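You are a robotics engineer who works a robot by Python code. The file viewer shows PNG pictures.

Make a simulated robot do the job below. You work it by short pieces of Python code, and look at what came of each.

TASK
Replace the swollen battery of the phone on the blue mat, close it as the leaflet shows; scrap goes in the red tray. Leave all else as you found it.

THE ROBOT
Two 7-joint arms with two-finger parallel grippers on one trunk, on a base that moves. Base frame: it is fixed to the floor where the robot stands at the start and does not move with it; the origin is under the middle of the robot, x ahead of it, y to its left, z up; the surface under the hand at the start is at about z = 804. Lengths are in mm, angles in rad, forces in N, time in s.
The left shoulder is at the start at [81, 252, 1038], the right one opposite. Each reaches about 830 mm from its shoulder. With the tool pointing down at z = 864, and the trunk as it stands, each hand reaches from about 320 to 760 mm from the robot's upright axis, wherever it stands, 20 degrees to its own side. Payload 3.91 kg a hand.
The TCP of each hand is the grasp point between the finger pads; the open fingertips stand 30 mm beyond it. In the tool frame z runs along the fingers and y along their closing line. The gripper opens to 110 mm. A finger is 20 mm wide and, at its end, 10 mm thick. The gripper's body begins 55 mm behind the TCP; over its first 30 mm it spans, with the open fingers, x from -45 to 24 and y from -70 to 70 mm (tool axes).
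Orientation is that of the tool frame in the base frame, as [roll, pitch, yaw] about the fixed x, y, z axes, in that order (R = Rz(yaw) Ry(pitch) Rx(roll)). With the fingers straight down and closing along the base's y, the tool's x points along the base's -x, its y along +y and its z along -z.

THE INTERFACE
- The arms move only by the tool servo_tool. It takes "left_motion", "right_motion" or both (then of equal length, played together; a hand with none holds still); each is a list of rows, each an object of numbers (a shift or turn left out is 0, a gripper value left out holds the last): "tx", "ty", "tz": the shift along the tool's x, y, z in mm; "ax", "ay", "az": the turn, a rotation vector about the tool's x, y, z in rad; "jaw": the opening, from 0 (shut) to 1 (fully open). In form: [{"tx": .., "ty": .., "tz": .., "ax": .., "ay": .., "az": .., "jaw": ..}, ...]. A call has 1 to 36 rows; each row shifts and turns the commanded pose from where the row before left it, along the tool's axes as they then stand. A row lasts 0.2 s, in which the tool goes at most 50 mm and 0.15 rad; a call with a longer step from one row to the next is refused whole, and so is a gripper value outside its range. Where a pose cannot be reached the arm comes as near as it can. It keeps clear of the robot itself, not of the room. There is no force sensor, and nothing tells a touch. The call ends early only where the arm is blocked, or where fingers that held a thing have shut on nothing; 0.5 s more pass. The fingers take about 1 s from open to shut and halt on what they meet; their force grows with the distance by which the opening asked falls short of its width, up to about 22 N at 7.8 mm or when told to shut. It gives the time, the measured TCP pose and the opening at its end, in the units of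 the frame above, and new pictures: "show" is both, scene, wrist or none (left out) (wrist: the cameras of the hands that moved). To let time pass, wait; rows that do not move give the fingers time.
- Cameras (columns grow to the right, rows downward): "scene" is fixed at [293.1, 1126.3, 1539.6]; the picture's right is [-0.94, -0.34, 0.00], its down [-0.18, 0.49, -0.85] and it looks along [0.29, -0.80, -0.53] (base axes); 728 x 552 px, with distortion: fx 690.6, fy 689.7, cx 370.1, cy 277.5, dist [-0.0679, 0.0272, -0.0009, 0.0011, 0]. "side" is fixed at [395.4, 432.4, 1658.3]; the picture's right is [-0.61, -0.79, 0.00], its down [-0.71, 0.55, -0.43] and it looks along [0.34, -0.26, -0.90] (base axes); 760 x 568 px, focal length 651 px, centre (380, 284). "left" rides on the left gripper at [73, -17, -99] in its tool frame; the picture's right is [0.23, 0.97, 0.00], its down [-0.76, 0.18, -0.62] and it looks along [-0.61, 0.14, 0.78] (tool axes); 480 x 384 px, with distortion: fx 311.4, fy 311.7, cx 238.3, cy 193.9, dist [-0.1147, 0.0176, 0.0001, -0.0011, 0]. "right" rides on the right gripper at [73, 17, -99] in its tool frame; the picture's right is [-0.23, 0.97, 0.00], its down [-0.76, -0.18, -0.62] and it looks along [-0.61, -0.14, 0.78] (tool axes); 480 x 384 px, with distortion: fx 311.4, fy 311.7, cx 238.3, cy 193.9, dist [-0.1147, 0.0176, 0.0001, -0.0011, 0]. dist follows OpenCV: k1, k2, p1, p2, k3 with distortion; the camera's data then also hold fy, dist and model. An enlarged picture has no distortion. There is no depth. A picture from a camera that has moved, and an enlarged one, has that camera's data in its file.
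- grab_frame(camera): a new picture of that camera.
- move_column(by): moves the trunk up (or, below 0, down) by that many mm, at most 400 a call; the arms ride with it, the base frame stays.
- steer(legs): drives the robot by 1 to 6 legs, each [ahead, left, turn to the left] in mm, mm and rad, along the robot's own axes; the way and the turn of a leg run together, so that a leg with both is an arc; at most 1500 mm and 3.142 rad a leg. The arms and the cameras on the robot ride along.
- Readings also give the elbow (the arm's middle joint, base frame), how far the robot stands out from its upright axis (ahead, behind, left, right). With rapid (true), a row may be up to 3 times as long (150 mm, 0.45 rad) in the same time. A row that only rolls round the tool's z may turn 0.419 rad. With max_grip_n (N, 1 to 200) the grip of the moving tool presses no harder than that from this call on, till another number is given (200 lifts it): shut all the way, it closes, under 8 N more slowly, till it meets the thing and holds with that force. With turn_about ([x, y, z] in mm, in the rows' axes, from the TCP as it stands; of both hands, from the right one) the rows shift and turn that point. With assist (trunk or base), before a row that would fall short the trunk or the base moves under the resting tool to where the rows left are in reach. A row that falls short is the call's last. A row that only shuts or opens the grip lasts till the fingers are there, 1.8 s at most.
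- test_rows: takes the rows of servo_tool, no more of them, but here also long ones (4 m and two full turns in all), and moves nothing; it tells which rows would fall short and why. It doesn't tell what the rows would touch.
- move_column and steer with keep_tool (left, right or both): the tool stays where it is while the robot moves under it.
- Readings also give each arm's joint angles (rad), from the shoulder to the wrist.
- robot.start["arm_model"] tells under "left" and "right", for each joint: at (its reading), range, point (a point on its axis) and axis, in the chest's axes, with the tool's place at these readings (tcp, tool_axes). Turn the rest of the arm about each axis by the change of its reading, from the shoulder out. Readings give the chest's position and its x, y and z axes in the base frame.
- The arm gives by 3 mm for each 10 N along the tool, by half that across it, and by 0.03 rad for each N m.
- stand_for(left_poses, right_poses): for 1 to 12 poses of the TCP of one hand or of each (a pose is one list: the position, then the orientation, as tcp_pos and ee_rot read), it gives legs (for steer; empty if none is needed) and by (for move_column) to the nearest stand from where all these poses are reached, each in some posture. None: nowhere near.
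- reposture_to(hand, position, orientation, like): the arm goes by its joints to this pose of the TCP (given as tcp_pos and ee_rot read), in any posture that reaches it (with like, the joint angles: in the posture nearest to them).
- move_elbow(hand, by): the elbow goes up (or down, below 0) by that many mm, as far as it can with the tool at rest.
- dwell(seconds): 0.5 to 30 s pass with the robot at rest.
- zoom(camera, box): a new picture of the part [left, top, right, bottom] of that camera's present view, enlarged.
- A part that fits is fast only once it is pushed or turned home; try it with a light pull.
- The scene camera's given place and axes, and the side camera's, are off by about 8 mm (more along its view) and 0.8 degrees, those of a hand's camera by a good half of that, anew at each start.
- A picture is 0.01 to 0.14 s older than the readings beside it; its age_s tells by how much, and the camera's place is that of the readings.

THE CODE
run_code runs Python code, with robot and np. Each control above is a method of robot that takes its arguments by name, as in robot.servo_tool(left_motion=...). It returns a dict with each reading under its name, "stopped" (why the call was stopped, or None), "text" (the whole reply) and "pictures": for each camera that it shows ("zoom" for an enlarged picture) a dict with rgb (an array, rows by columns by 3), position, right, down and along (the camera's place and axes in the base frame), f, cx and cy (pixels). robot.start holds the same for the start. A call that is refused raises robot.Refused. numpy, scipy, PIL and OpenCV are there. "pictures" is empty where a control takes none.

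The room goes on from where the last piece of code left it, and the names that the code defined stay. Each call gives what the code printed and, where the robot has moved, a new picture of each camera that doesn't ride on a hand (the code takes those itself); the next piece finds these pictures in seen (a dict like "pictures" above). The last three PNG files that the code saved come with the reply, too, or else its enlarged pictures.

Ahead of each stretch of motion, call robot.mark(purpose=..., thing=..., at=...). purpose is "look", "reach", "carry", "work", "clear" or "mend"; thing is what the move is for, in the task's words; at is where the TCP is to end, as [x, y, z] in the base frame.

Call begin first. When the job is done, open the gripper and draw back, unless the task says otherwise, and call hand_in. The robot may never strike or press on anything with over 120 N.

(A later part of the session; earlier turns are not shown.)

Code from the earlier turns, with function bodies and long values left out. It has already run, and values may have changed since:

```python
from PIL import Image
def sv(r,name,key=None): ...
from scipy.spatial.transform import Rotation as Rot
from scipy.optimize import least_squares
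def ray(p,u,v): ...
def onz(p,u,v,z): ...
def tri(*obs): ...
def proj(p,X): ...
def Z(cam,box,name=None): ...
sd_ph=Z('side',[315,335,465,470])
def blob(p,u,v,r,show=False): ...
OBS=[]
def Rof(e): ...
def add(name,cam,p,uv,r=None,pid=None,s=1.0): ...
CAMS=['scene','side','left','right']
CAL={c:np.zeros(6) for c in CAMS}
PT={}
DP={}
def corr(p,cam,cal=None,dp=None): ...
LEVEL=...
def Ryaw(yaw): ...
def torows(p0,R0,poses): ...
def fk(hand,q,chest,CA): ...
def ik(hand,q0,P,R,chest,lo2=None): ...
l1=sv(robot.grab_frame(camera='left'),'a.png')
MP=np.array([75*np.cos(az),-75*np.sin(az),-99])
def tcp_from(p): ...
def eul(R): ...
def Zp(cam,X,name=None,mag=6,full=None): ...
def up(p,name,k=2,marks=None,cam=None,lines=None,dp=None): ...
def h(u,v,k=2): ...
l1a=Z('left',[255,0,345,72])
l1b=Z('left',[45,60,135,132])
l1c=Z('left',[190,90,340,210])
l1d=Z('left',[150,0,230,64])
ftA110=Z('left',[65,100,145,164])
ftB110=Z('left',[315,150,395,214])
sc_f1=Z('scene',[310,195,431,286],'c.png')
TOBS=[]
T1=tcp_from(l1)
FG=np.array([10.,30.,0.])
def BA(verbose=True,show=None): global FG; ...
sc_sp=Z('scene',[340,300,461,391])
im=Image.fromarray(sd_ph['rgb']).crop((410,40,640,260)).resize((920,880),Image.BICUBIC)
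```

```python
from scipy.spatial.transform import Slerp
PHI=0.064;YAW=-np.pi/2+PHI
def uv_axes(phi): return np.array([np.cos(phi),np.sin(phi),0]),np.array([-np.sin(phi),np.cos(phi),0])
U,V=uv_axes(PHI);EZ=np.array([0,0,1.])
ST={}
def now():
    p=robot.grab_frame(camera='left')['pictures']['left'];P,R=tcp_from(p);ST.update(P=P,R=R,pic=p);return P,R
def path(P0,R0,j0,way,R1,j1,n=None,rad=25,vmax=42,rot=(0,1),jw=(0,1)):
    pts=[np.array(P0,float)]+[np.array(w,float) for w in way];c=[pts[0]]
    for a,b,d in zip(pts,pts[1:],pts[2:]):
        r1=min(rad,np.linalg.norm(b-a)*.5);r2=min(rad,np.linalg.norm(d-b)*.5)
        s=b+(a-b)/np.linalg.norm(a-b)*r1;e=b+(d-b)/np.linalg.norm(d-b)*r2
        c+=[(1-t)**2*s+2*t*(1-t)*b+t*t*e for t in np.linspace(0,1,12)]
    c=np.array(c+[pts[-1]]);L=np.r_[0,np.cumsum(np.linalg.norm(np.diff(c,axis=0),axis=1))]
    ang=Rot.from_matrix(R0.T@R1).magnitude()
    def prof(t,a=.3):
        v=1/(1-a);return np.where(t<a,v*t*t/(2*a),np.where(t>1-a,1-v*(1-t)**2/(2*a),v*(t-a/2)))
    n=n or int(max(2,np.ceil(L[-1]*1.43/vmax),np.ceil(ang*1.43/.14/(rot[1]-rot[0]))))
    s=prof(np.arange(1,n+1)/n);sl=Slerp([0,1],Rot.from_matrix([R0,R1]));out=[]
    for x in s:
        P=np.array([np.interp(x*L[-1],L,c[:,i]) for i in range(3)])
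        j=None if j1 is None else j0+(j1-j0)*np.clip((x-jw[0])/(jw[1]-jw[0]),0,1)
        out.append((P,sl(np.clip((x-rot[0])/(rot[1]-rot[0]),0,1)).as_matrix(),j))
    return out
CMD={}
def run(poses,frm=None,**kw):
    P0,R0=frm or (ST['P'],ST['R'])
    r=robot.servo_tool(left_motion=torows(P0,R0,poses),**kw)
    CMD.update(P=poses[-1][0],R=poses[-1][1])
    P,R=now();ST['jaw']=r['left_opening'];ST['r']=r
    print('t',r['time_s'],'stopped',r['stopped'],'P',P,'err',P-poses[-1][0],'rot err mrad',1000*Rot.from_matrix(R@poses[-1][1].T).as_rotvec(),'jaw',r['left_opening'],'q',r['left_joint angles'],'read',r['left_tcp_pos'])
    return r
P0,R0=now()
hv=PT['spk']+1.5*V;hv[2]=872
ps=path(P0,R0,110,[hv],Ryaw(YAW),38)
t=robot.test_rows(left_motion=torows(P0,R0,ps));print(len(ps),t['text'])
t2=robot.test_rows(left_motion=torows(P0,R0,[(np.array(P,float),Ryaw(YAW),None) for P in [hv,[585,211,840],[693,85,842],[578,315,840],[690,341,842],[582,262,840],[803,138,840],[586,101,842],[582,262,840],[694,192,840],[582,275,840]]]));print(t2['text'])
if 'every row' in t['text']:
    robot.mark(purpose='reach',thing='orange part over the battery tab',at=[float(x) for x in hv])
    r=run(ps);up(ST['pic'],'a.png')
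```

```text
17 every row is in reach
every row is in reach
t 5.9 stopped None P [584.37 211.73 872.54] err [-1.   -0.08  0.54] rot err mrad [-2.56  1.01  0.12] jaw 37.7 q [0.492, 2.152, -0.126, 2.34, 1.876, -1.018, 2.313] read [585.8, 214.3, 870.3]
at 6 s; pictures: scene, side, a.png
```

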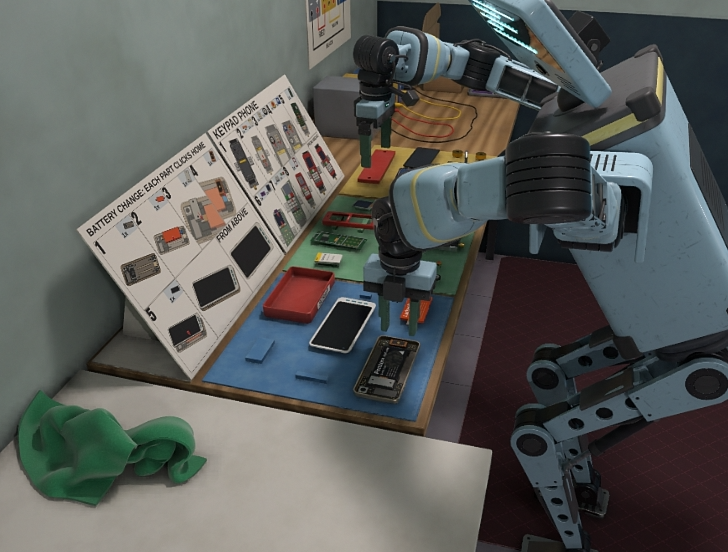

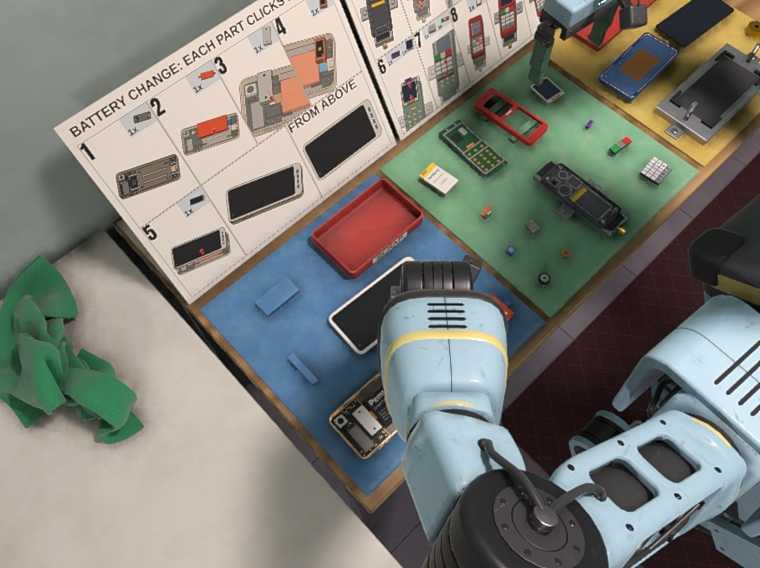

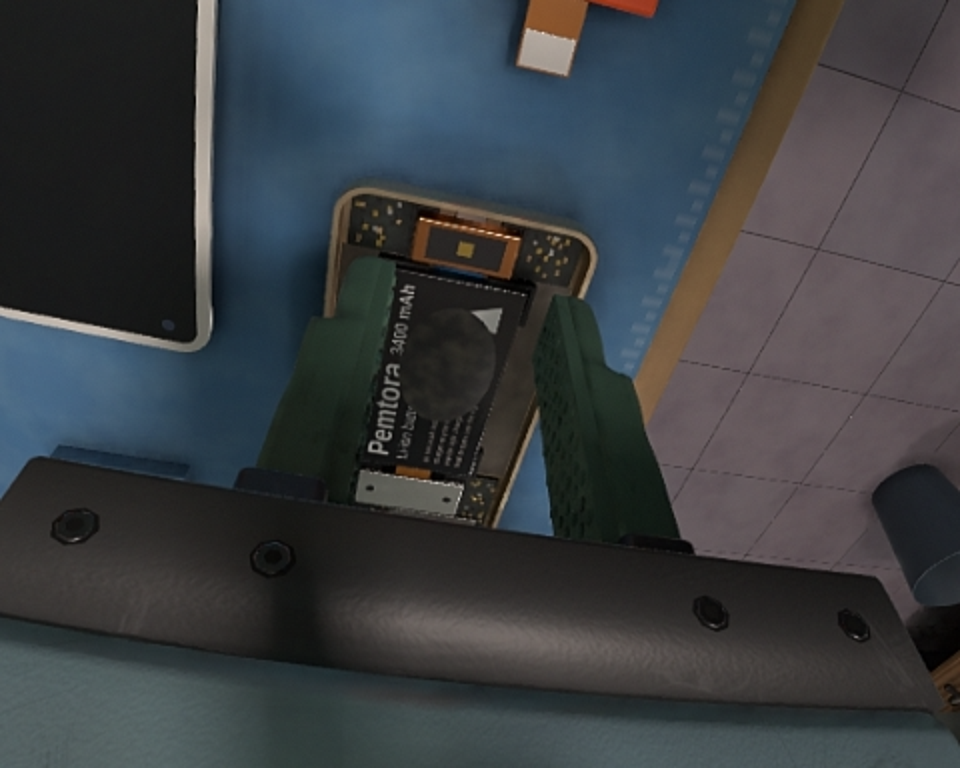

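```python
T2=(ST['P'],ST['R']);l2=ST['pic']
l2a=Z('left',[160,85,240,149]);l2b=Z('left',[222,95,302,159]);l2c=Z('left',[172,210,252,274]);l2d=Z('left',[45,125,125,189]);l2e=Z('left',[245,135,325,199]);l2f=Z('left',[250,0,330,64])
up(l2a,'a.png');up(l2b,'b.png');
sc_f2=Z('scene',[340,290,461,381],'c.png')
def auto(n,cam,p,r_,pid):
    uv=proj(corr(p,cam),PT[n])[0];b=blob(p,*uv,r_)
    if b is not None: b=blob(p,*b,r_)
    print(n,uv,b)
    if b is not None: OBS.append((n,cam,p,b[0],b[1],0.5,pid))
auto('spk','left',l2b,24,'L2');auto('hole1','left',l2c,13,'L2');auto('hole2','left',l2c,13,'L2');auto('dot','left',l2d,20,'L2')
auto('spk','left',l1d,15,'L1')
```

```text
spk [ 67.11 183.17] (np.float64(65.40498117056434), np.float64(181.49328703939653))
hole1 [ 81.44 202.7 ] (np.float64(79.24839961737808), np.float64(202.9314397317563))
hole2 [308.63 236.8 ] (np.float64(307.3125416302519), np.float64(236.61817437006735))
dot [247.81 226.72] (np.float64(241.57262443263878), np.float64(226.64390012002238))
spk [229.06  74.8 ] (np.float64(229.75882791171625), np.float64(74.51555943517252))
at 6 s; pictures: a.png, b.png, c.png
```

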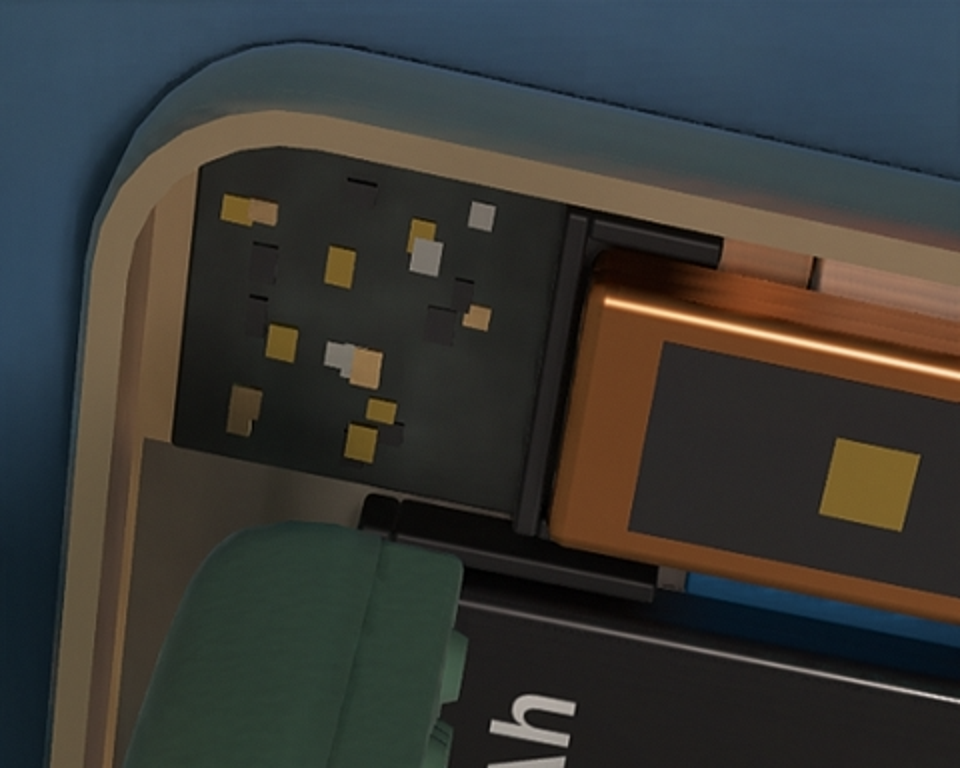

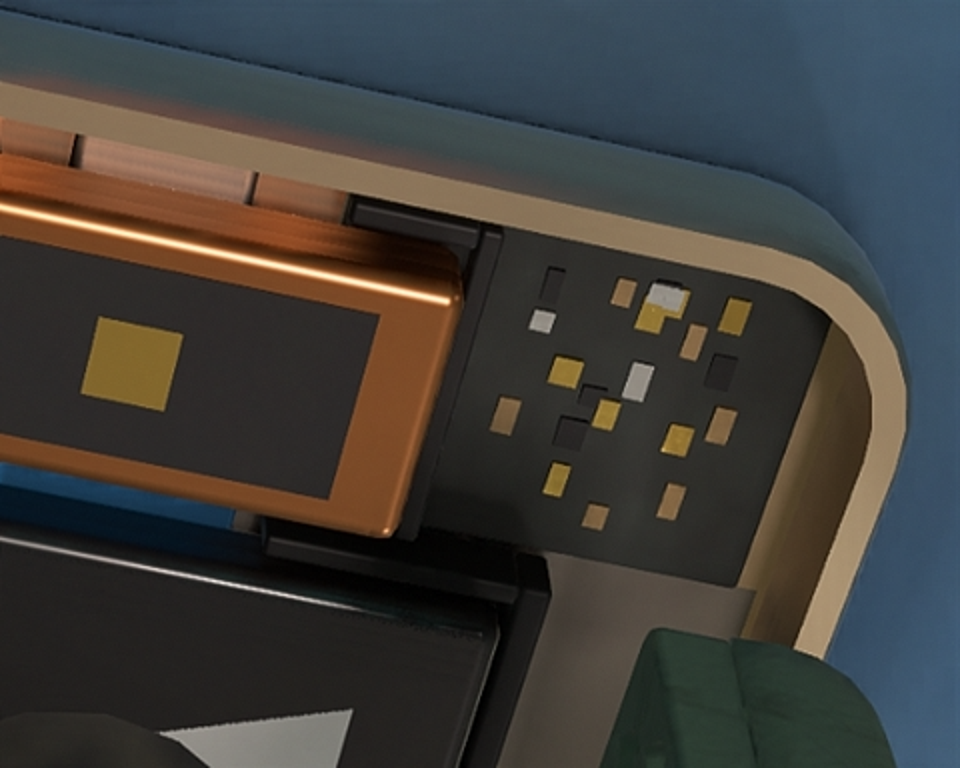

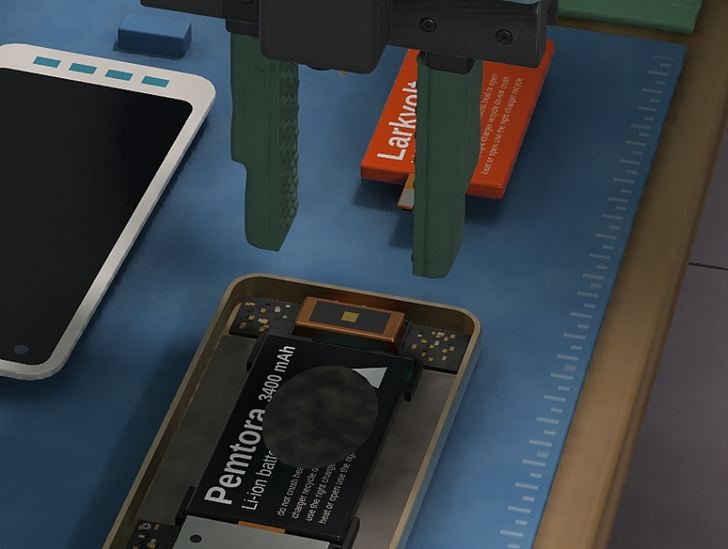

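```python
for sx,y,p,uv in [(1,-18.85,l2a,(463,558)),(1,18.85,l2b,(650,627))]: TOBS.append((sx,y,'left',p,*h(*uv),2.0,'L2',T2))
for sx,y,uv in [(-1,-18.85,(279,251)),(-1,18.85,(412,275))]: TOBS.append((sx,y,'scene',sc_f2,*uv,1.5,'L2',T2))
sdc=lambda u,v:((u+.5)/4-.5+410,(v+.5)/4-.5+40);scc=lambda u,v:((u+.5)/4-.5+230,(v+.5)/4-.5+200)
for n,p,a,b,c in [('smd1',l2a,(481,216),(345,204),(232,183)),('smd2',l2b,(542,321),(659,572),(759,300)),('otri',l2b,(352,710),(436,693),(627,429)),('bg',l2b,(550,594),(575,713),(772,404)),('sg',l2b,(502,232),(672,503),(726,246)),
  ('sp1',l2a,(664,341),(411,280),(353,163)),('sp2',l2a,(628,530),(327,355),(317,241)),('sp3',l2b,(329,500),(510,541),(612,293)),('sp4',l2b,(380,314),(594,467),(645,213))]:
    s=2 if n in('bg','sg') else .7
    add(n,'left',p,h(*a),None,'L2',s);add(n,'side',sd_ph,sdc(*b),s=s);add(n,'scene',sc_sp,scc(*c),s=s)
add('smd1','left',l1d,h(381,381),None,'L1');add('sp1','left',l1d,h(398,282),None,'L1');add('sp2','left',l1d,h(510,300),None,'L1')
BA()
O=PT['spk'].copy();O[2]=0
d=(PT['hole1']+PT['hole2'])/2-PT['spk'];print('phi',np.arctan2(-d[0],d[1]))
def ph(X): X=np.array(X)-O;return np.array([X@U,X@V,X[2]])
for n in ['smd1','smd2','otri','bg','sg','sp1','sp2','sp3','sp4','hole1','hole2','cam','screwA','screwB']: print(n,ph(PT[n]))
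A=corr(l2a,'left',dp=DP['L2']);B=corr(l2b,'left',dp=DP['L2']);Sc=corr(sc_sp,'scene')
for z in (811,812,813,814):
    print(z,'inner',ph(onz(A,*h(700,228),z)),ph(onz(Sc,*scc(500,133),z)),'outer',ph(onz(A,*h(700,189),z)),ph(onz(Sc,*scc(500,117),z)))
print('spk ends',ph(onz(A,*h(566,420),812)),ph(onz(B,*h(432,420),812)),ph(onz(B,*h(200,505),812)))
```

```text
rms 0.44360836349040633 FG [ 9.59 30.02  0.17] tool res [-0.42  0.12 -0.06 -0.44  1.05 -0.24  1.03  0.58  0.13  0.11 -2.43  0.92  0.91 -0.56 -1.44 -1.19  0.88 -0.97 -0.25 -2.1 ]
scene [ 1.82 -4.32 12.  ] [-0.1  -0.42  0.27]
side [-0.63  1.56 -5.32] [0.78 0.08 0.87]
left [ 3.69 -3.72 -5.67] [-0.28 -0.57  0.2 ]
right [-0.41  3.64 -4.16] [-0.08  0.1  -0.02]
L0 [ 0.01 -0.05  0.02] [-0.33 -0.11 -0.23]
L1 [ 0.03 -0.03  0.09] [ 0.   -0.27 -0.1 ]
L2 [-0.04  0.09 -0.12] [-0.09  0.13  0.14]
R0 [ 0. -0.  0.] [ 0.01 -0.01  0.01]
hole1 [594.16 315.25 813.41] [0.17 0.26 0.4 ]
hole2 [564.43 313.33 813.33] [0.18 0.26 0.39]
cam [600.46 341.97 812.03] [0.2  0.3  0.44]
spk [585.93 209.57 813.62] [0.14 0.19 0.4 ]
screwB [610.47 309.77 808.83] [0.24 0.31 0.48]
screwA [548.75 305.97 808.83] [0.29 0.38 0.49]
b1 [604.35 143.23 818.2 ] [0.46 0.56 0.58]
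b2 [611.08  61.84 818.2 ] [0.49 0.61 0.58]
b3 [568.84  58.05 818.2 ] [0.46 0.6  0.58]
b4 [561.69 139.07 818.19] [0.45 0.58 0.58]
tri [578.34  70.19 818.24] [0.27 0.4  0.56]
btn1 [715.68 119.91 815.87] [0.27 0.31 0.45]
btn2 [703.74 119.51 815.86] [0.24 0.27 0.45]
btn3 [691.78 119.12 815.87] [0.23 0.26 0.45]
btn4 [679.85 118.71 815.86] [0.23 0.26 0.45]
dot [667.9  257.88 815.89] [0.17 0.24 0.43]
s1 [703.31  90.2  812.3 ] [0.38 0.43 0.52]
s2 [704.26  80.83 812.3 ] [0.39 0.44 0.52]
s3 [682.71  78.98 812.31] [0.38 0.42 0.52]
s4 [681.76  88.38 812.31] [0.36 0.41 0.52]
g1 [815.32 334.69 812.3 ] [0.51 0.54 0.52]
g2 [820.3  275.72 812.3 ] [0.51 0.53 0.52]
g3 [791.1  273.19 812.3 ] [0.49 0.51 0.52]
g4 [785.94 332.16 812.29] [0.47 0.52 0.52]
c1 [716.67 346.39 812.29] [0.39 0.47 0.52]
c2 [717.42 336.95 812.3 ] [0.39 0.47 0.52]
c3 [664.46 332.28 812.29] [0.35 0.43 0.52]
c4 [663.61 341.53 812.29] [0.35 0.43 0.52]
smd1 [606.67 203.97 808.35] [0.15 0.2  0.44]
smd2 [566.62 204.24 808.26] [0.18 0.2  0.42]
otri [569.51 225.91 811.79] [0.17 0.22 0.41]
bg [561.53 217.58 809.92] [0.26 0.32 0.58]
sg [570.25 200.03 809.23] [0.25 0.29 0.62]
sp1 [597.11 205.31 813.5 ] [0.15 0.2  0.42]
sp2 [596.47 215.16 813.73] [0.15 0.2  0.42]
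sp3 [574.71 213.69 813.83] [0.16 0.21 0.42]
sp4 [575.33 203.82 813.52] [0.16 0.2  0.42]
phi 0.06325002554563355
smd1 [ 20.34  -6.92 808.35]
smd2 [-19.61  -4.08 808.26]
otri [-15.34  17.36 811.79]
bg [-23.84   9.56 809.92]
sg [-16.25  -8.52 809.23]
sp1 [ 10.89  -4.97 813.5 ]
sp2 [ 10.88   4.91 813.73]
sp3 [-10.93   4.83 813.83]
sp4 [-10.95  -5.06 813.52]
hole1 [ 14.97 104.94 813.41]
hole2 [-14.82 104.93 813.33]
cam [ 22.97 131.2  812.03]
screwA [-30.93  98.58 808.83]
screwB [ 30.9   98.42 808.83]
811 inner [ 10.16  -9.73 811.  ] [  2.32 -14.67 811.  ] outer [ 10.5  -11.58 811.  ] [  2.8  -16.53 811.  ]
812 inner [ 10.18 -10.15 812.  ] [  1.99 -13.38 812.  ] outer [ 10.52 -11.99 812.  ] [  2.48 -15.24 812.  ]
813 inner [ 10.21 -10.57 813.  ] [  1.67 -12.09 813.  ] outer [ 10.54 -12.39 813.  ] [  2.16 -13.95 813.  ]
814 inner [ 10.23 -10.98 814.  ] [  1.35 -10.8  814.  ] outer [ 10.56 -12.8  814.  ] [  1.83 -12.66 814.  ]
spk ends [ 14.75   0.72 812.  ] [-15.06   0.45 812.  ] [ -5.06   7.46 812.  ]
at 6 s; pictures: none, as the robot has not moved
```

```python
tg=O+0.1*V+EZ*847
robot.mark(purpose='reach',thing='orange part over the battery tab',at=[float(tg[0]),float(tg[1]),840.6])
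r=run(path(ST['P'],ST['R'],38,[tg],Ryaw(YAW),None,n=4))
T3=(ST['P'],ST['R'])
l3a=Z('left',[170,110,250,174]);l3b=Z('left',[230,120,310,184]);up(l3a,'a.png');up(l3b,'b.png')
sc_f3=Z('scene',[340,300,461,391])
def crop(p,box,k,name): Image.fromarray(p['rgb']).crop(box).resize(((box[2]-box[0])*k,(box[3]-box[1])*k),Image.BICUBIC).save(name)
crop(sc_f3,(230,170,490,320),4,'c.png')
```

```text
t 7.2 stopped None P [587.57 210.96 845.75] err [ 1.65  1.29 -1.25] rot err mrad [-0.08 -6.65  0.9 ] jaw 37.7 q [0.384, 2.152, -0.108, 2.342, 1.792, -0.946, 2.37] read [589.1, 212.5, 845.5]
at 7 s; pictures: scene, side, a.png, b.png, c.png
```

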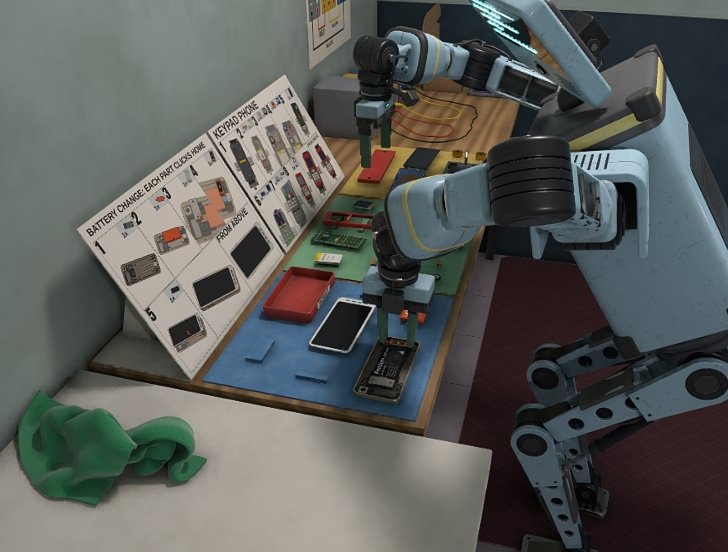

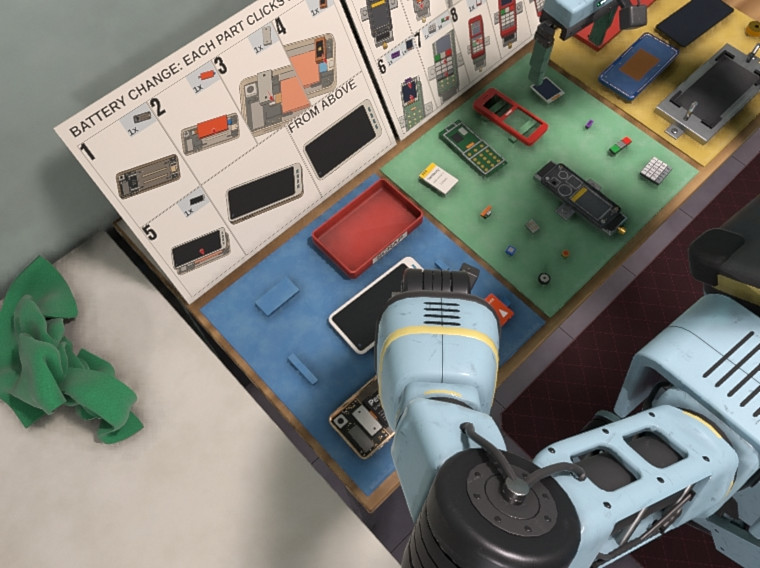

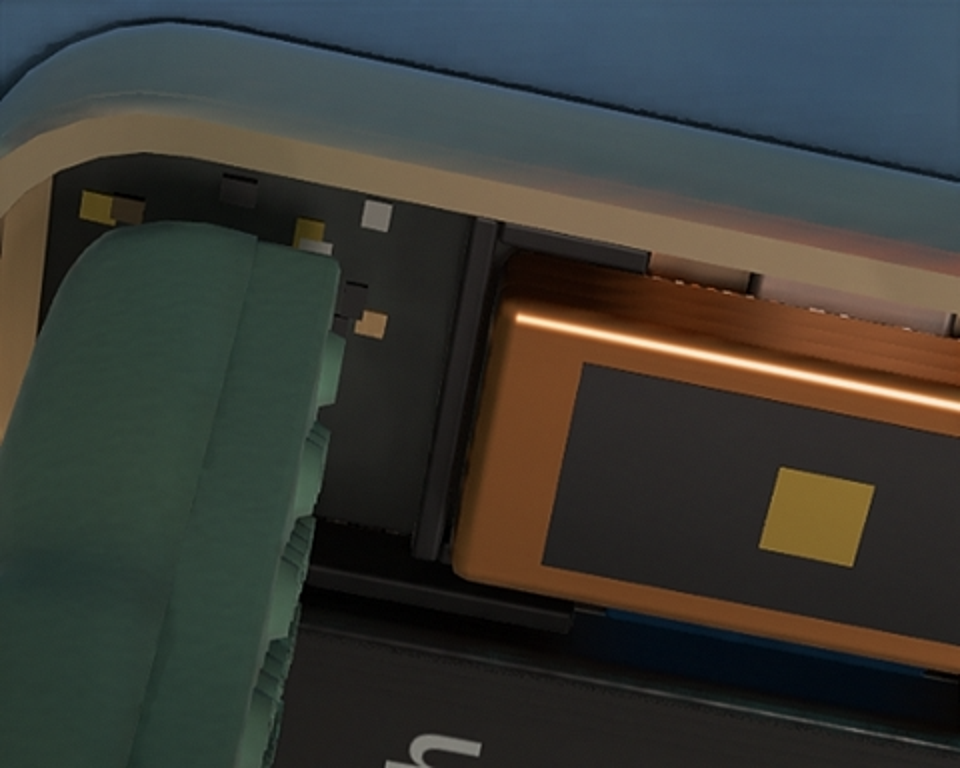

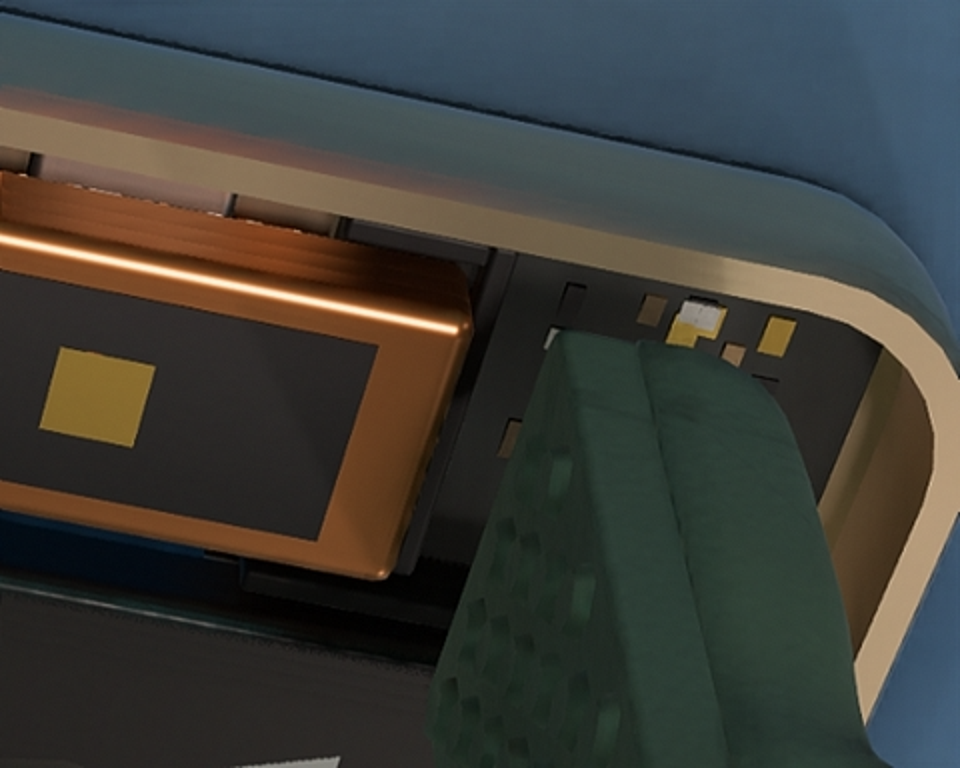

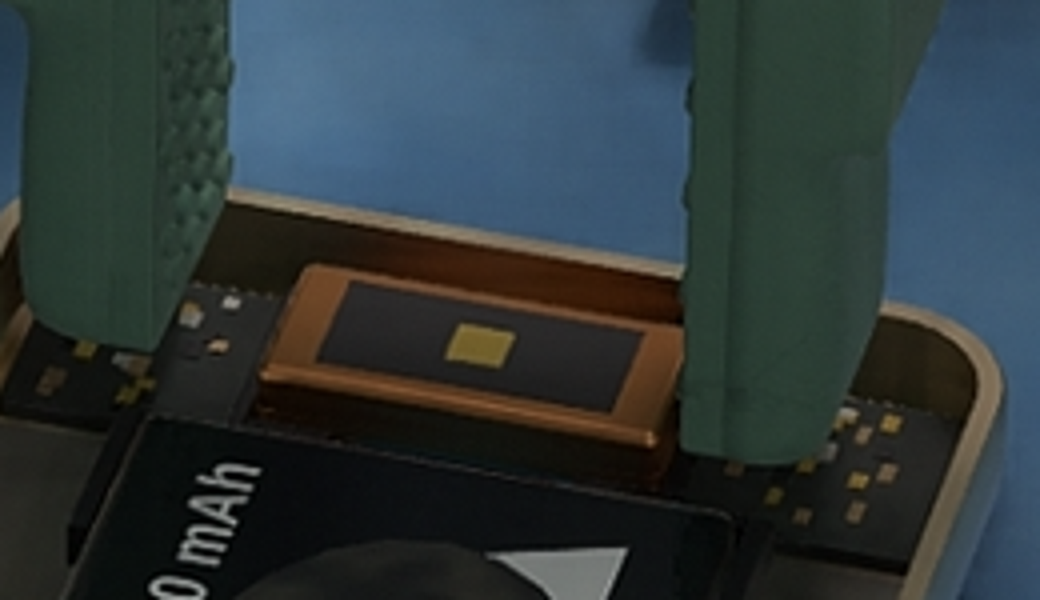

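```python
for sx,y,p,uv in [(1,-18.85,l3a,(341,257)),(1,18.85,l3b,(555,327)),(-1,18.85,l3b,(422,718))]: TOBS.append((sx,y,'left',p,*h(*uv),2.0,'L3',T3))
for sx,y,uv in [(-1,-18.85,(153,352)),(-1,18.85,(680,450)),(1,-18.85,(229,200))]: TOBS.append((sx,y,'scene',sc_f3,(uv[0]+.5)/4-.5+230,(uv[1]+.5)/4-.5+170,1.0,'L3',T3))
for n,p,uv in [('smd1',l3a,(376,216)),('sp1',l3a,(584,362)),('sp2',l3a,(541,565)),('sp3',l3b,(318,541)),('sp4',l3b,(378,345)),('otri',l3b,(341,757))]: add(n,'left',p,h(*uv),None,'L3',.7)
auto('spk','left',l3b,26,'L3')
LEVEL.append(['sp1','sp2','sp3','sp4','spk'])
BA(show=['spk','hole1','hole2','sp1','sp2','sp3','sp4','s1','otri','bg'])
```

```text
spk [ 48.41 194.31] (np.float64(48.0624122543208), np.float64(198.0120816832826))
rms 0.4664626227853897 FG [ 9.68 30.02  0.26] tool res [-0.76  0.25 -0.45  0.56  1.31 -0.05  0.86  1.41  0.1  -0.2  -2.17  0.68  0.57 -0.44 -0.83 -0.9   0.55 -1.25 -0.22 -2.29  0.34  0.05 -0.36 -0.33  0.35 -4.27
  0.97  1.06 -0.92  0.06  0.01 -0.15]
scene [ 2.14 -4.95 10.75] [-0.14 -0.44  0.26]
side [-0.    0.7  -5.95] [0.71 0.02 0.86]
left [ 3.45 -3.85 -5.83] [-0.29 -0.48  0.22]
right [-0.32  3.49 -4.12] [-0.08  0.11 -0.02]
L0 [ 0.   -0.06  0.01] [-0.35 -0.03 -0.27]
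L1 [ 0.04 -0.01  0.09] [ 0.08 -0.34 -0.08]
L2 [-0.06  0.34 -0.16] [0.08 0.14 0.19]
L3 [ 0.02 -0.12  0.03] [-0.17  0.   -0.06]
R0 [ 0. -0.  0.] [ 0.01 -0.01  0.01]
hole1 [594.05 315.61 813.23] [0.14 0.2  0.29]
hole2 [564.28 313.68 813.16] [0.15 0.2  0.29]
spk [585.87 209.82 813.36] [0.11 0.15 0.28]
s1 [703.32  90.55 812.08] [0.37 0.41 0.42]
otri [569.41 226.15 811.47] [0.13 0.18 0.3 ]
bg [561.41 217.84 809.68] [0.24 0.3  0.52]
sp1 [597.05 205.55 813.34] [0.11 0.16 0.28]
sp2 [596.42 215.47 813.41] [0.11 0.16 0.28]
sp3 [574.64 213.99 813.42] [0.12 0.17 0.28]
sp4 [575.31 204.06 813.34] [0.12 0.16 0.28]
at 7 s; pictures: none, as the robot has not moved
```

```python
O=PT['spk'].copy();O[2]=0;ZS=PT['spk'][2]
P0,R0=now();print(P0)
tg=O+0.1*V+EZ*(ZS+27.1)
r=run([(np.r_[tg[:2],P0[2]-1],Ryaw(YAW),None),(np.r_[tg[:2],P0[2]-3.5],Ryaw(YAW),None),(tg,Ryaw(YAW),None)])
def tip(): return ST['P']+ST['R']@[0,0,30]
print('tip',ph(tip()))
def look(box=[150,95,330,239],sbox=[340,300,461,391],cb=(230,170,490,320)):
    a=Z('left',box);up(a,'a.png');b=Z('scene',sbox);crop(b,cb,max(1,1040//(cb[2]-cb[0])),'b.png');return a,b
a,b=look()
```

```text
[587.57 210.96 845.75]
t 7.8 stopped None P [585.57 210.34 841.39] err [-0.29  0.42  0.92] rot err mrad [-2.42  2.85  0.32] jaw 37.7 q [0.372, 2.149, -0.108, 2.344, 1.789, -0.942, 2.372] read [587.7, 210.6, 841.7]
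tip [ -0.35   0.47 811.39]
at 8 s; pictures: scene, side, a.png, b.png
```

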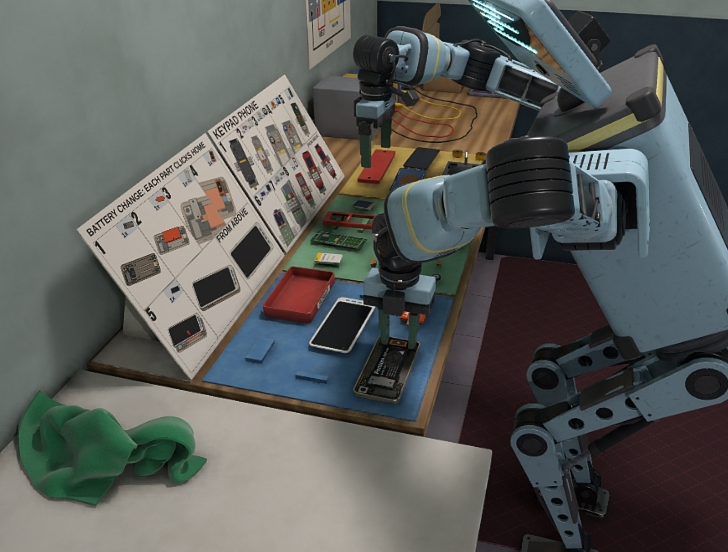

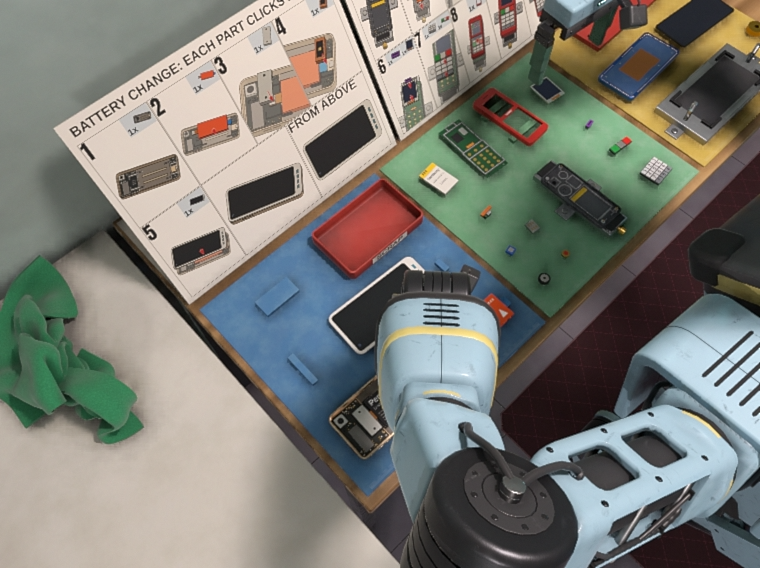

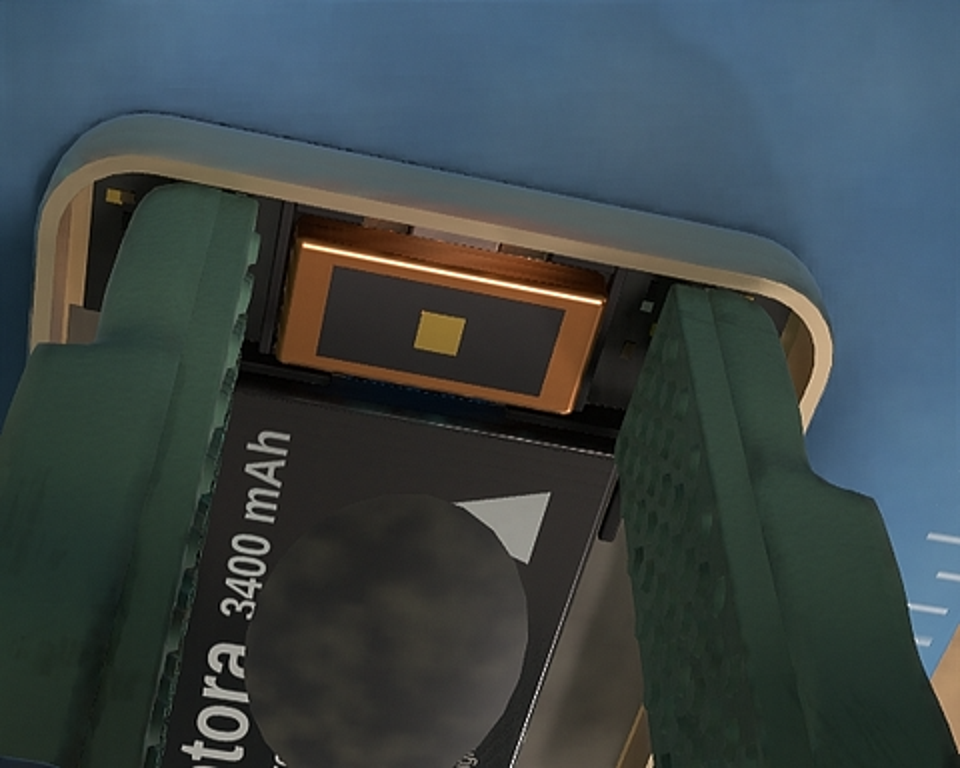

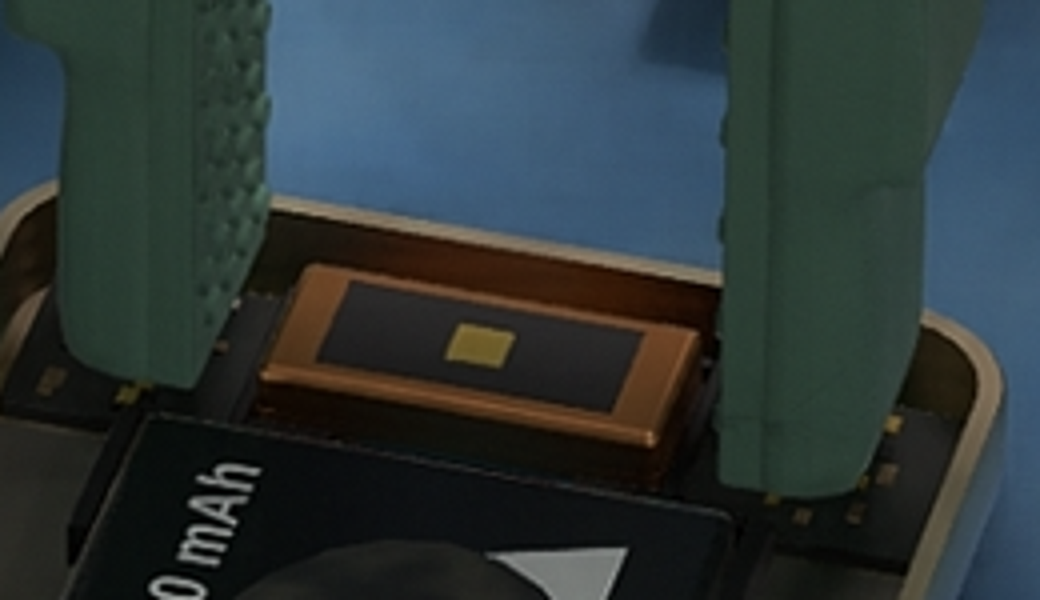

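```python
tg=ST['P']+[0,0,-1.0]
r=run([(tg,ST['R'],None),(tg,ST['R'],0)])
print('tip',ph(tip()));G_spk=(ST['P'].copy(),ST['R'].copy())
a,b=look()
def find(X,r_,cam='left',z=None,mag=6):
    p=Zp(cam,X,mag=mag);q=corr(p,cam);uv=proj(q,X)[0];b=blob(p,*uv,r_)
    if b is not None: b=blob(p,*b,r_)
    if b is None: return None
    return onz(q,*b,X[2] if z is None else z),(q,*b)
f1=find(PT['spk'],27);f2=find(PT['spk'],7,'scene');print(f1[0],f2[0],tri(f1[1],f2[1]))
```

```text
t 8.5 stopped None P [585.53 209.76 840.19] err [-0.04 -0.58 -0.2 ] rot err mrad [ 0.42 -1.16  0.79] jaw 28.9 q [0.367, 2.149, -0.108, 2.344, 1.782, -0.939, 2.375] read [586.4, 211.5, 839.8]
tip [ -0.39  -0.09 810.19]
[585.5  209.41 813.36] [585.59 209.53 813.36] (array([585.55, 209.45, 813.32]), [0.0617058818123953, 0.0617058818126567])
at 9 s; pictures: scene, side, a.png, b.png
```

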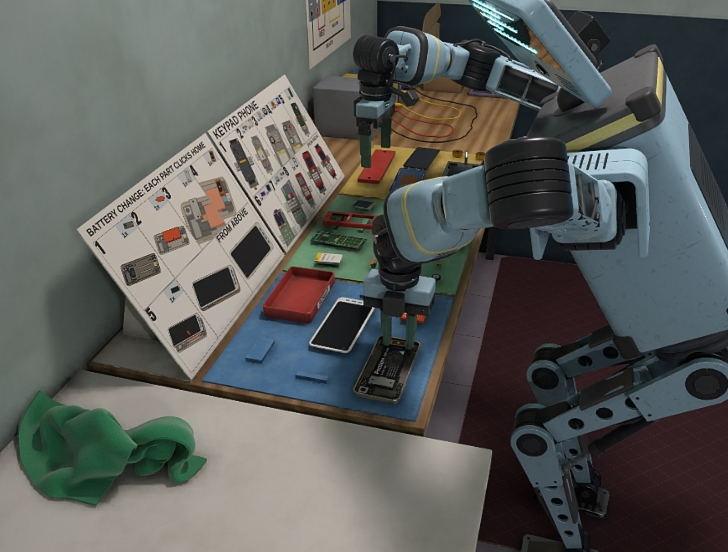

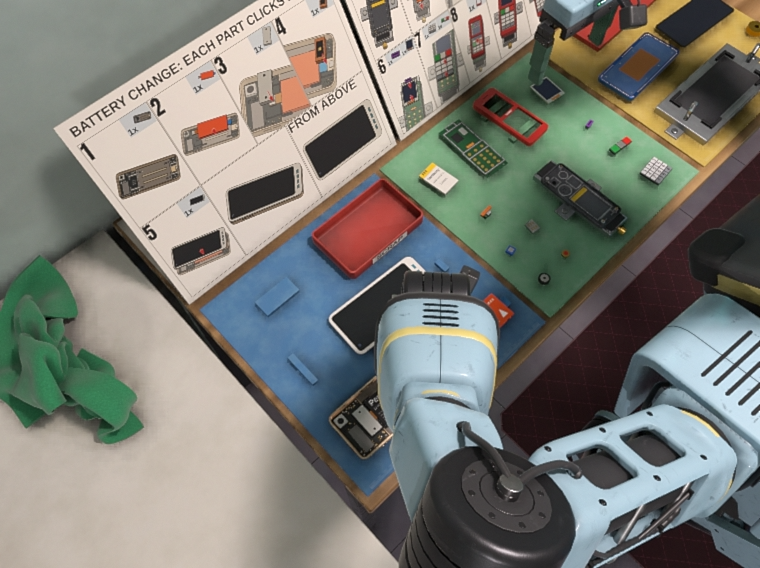

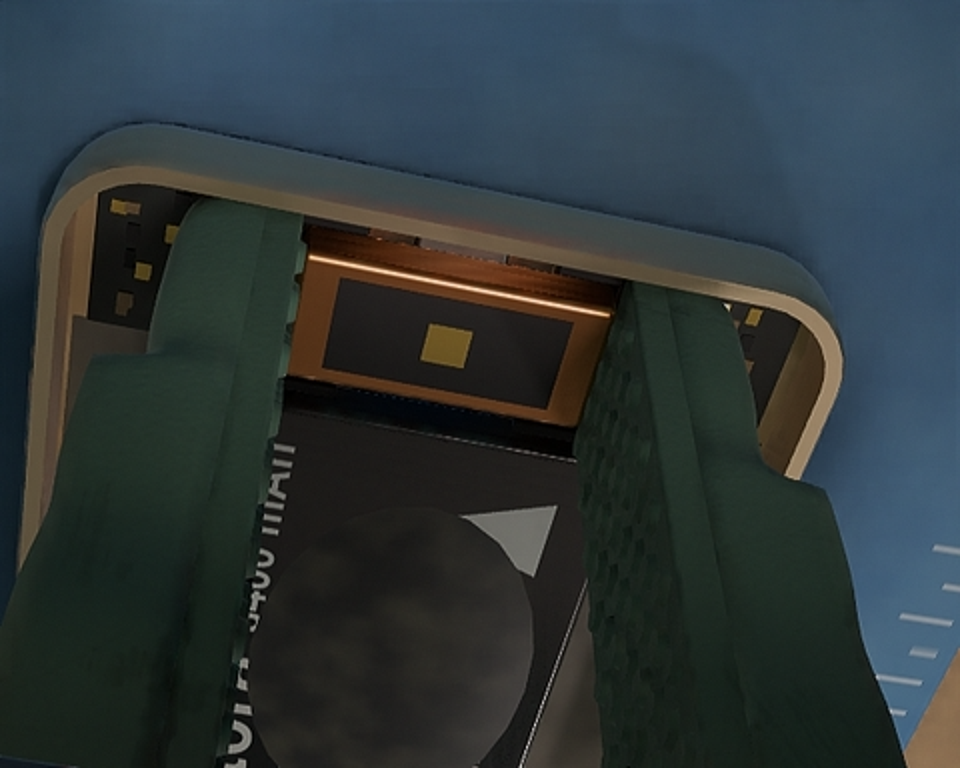

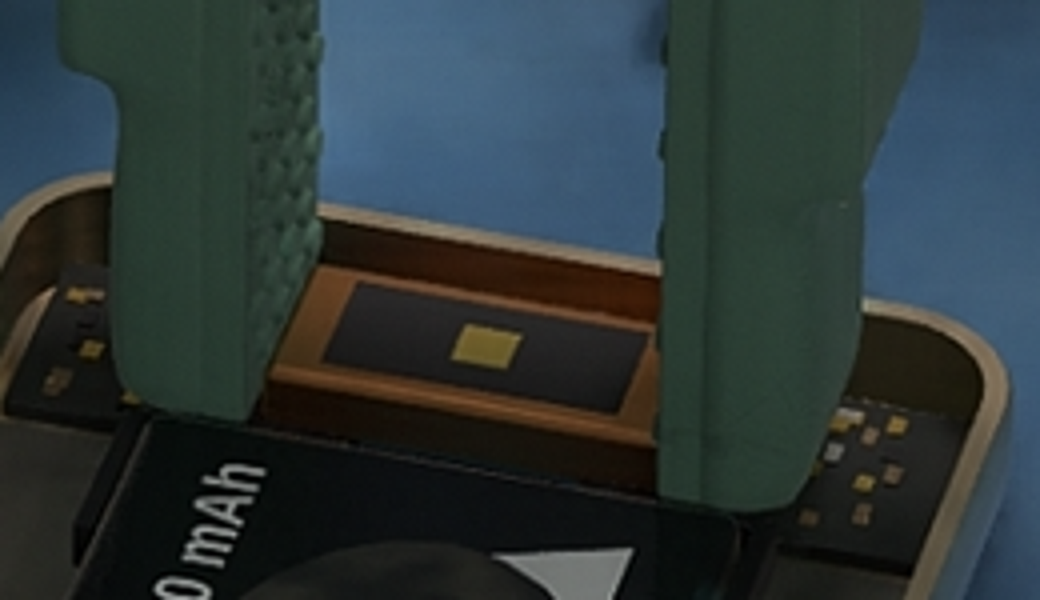

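```python
tg=ST['P']+[0,0,6.0]
robot.mark(purpose='work',thing='orange part over the battery tab',at=[float(x) for x in tg])
r=run(path(ST['P'],ST['R'],0,[tg],ST['R'],None,n=4))
a,b=look()
f1=find(PT['spk']+[-.3,-.3,6],27);f2=find(PT['spk']+[-.3,-.3,6],7,'scene');print(f1 and f1[0],f2 and f2[0])
```

```text
t 9.4 stopped None P [585.88 212.08 844.85] err [ 0.35  2.32 -1.34] rot err mrad [-3.54  0.42  1.51] jaw 28.9 q [0.386, 2.149, -0.11, 2.344, 1.799, -0.949, 2.365] read [586.7, 210.9, 844.4]
[586.09 210.81 819.36] [585.02 211.39 819.36]
at 9 s; pictures: scene, side, a.png, b.png
```

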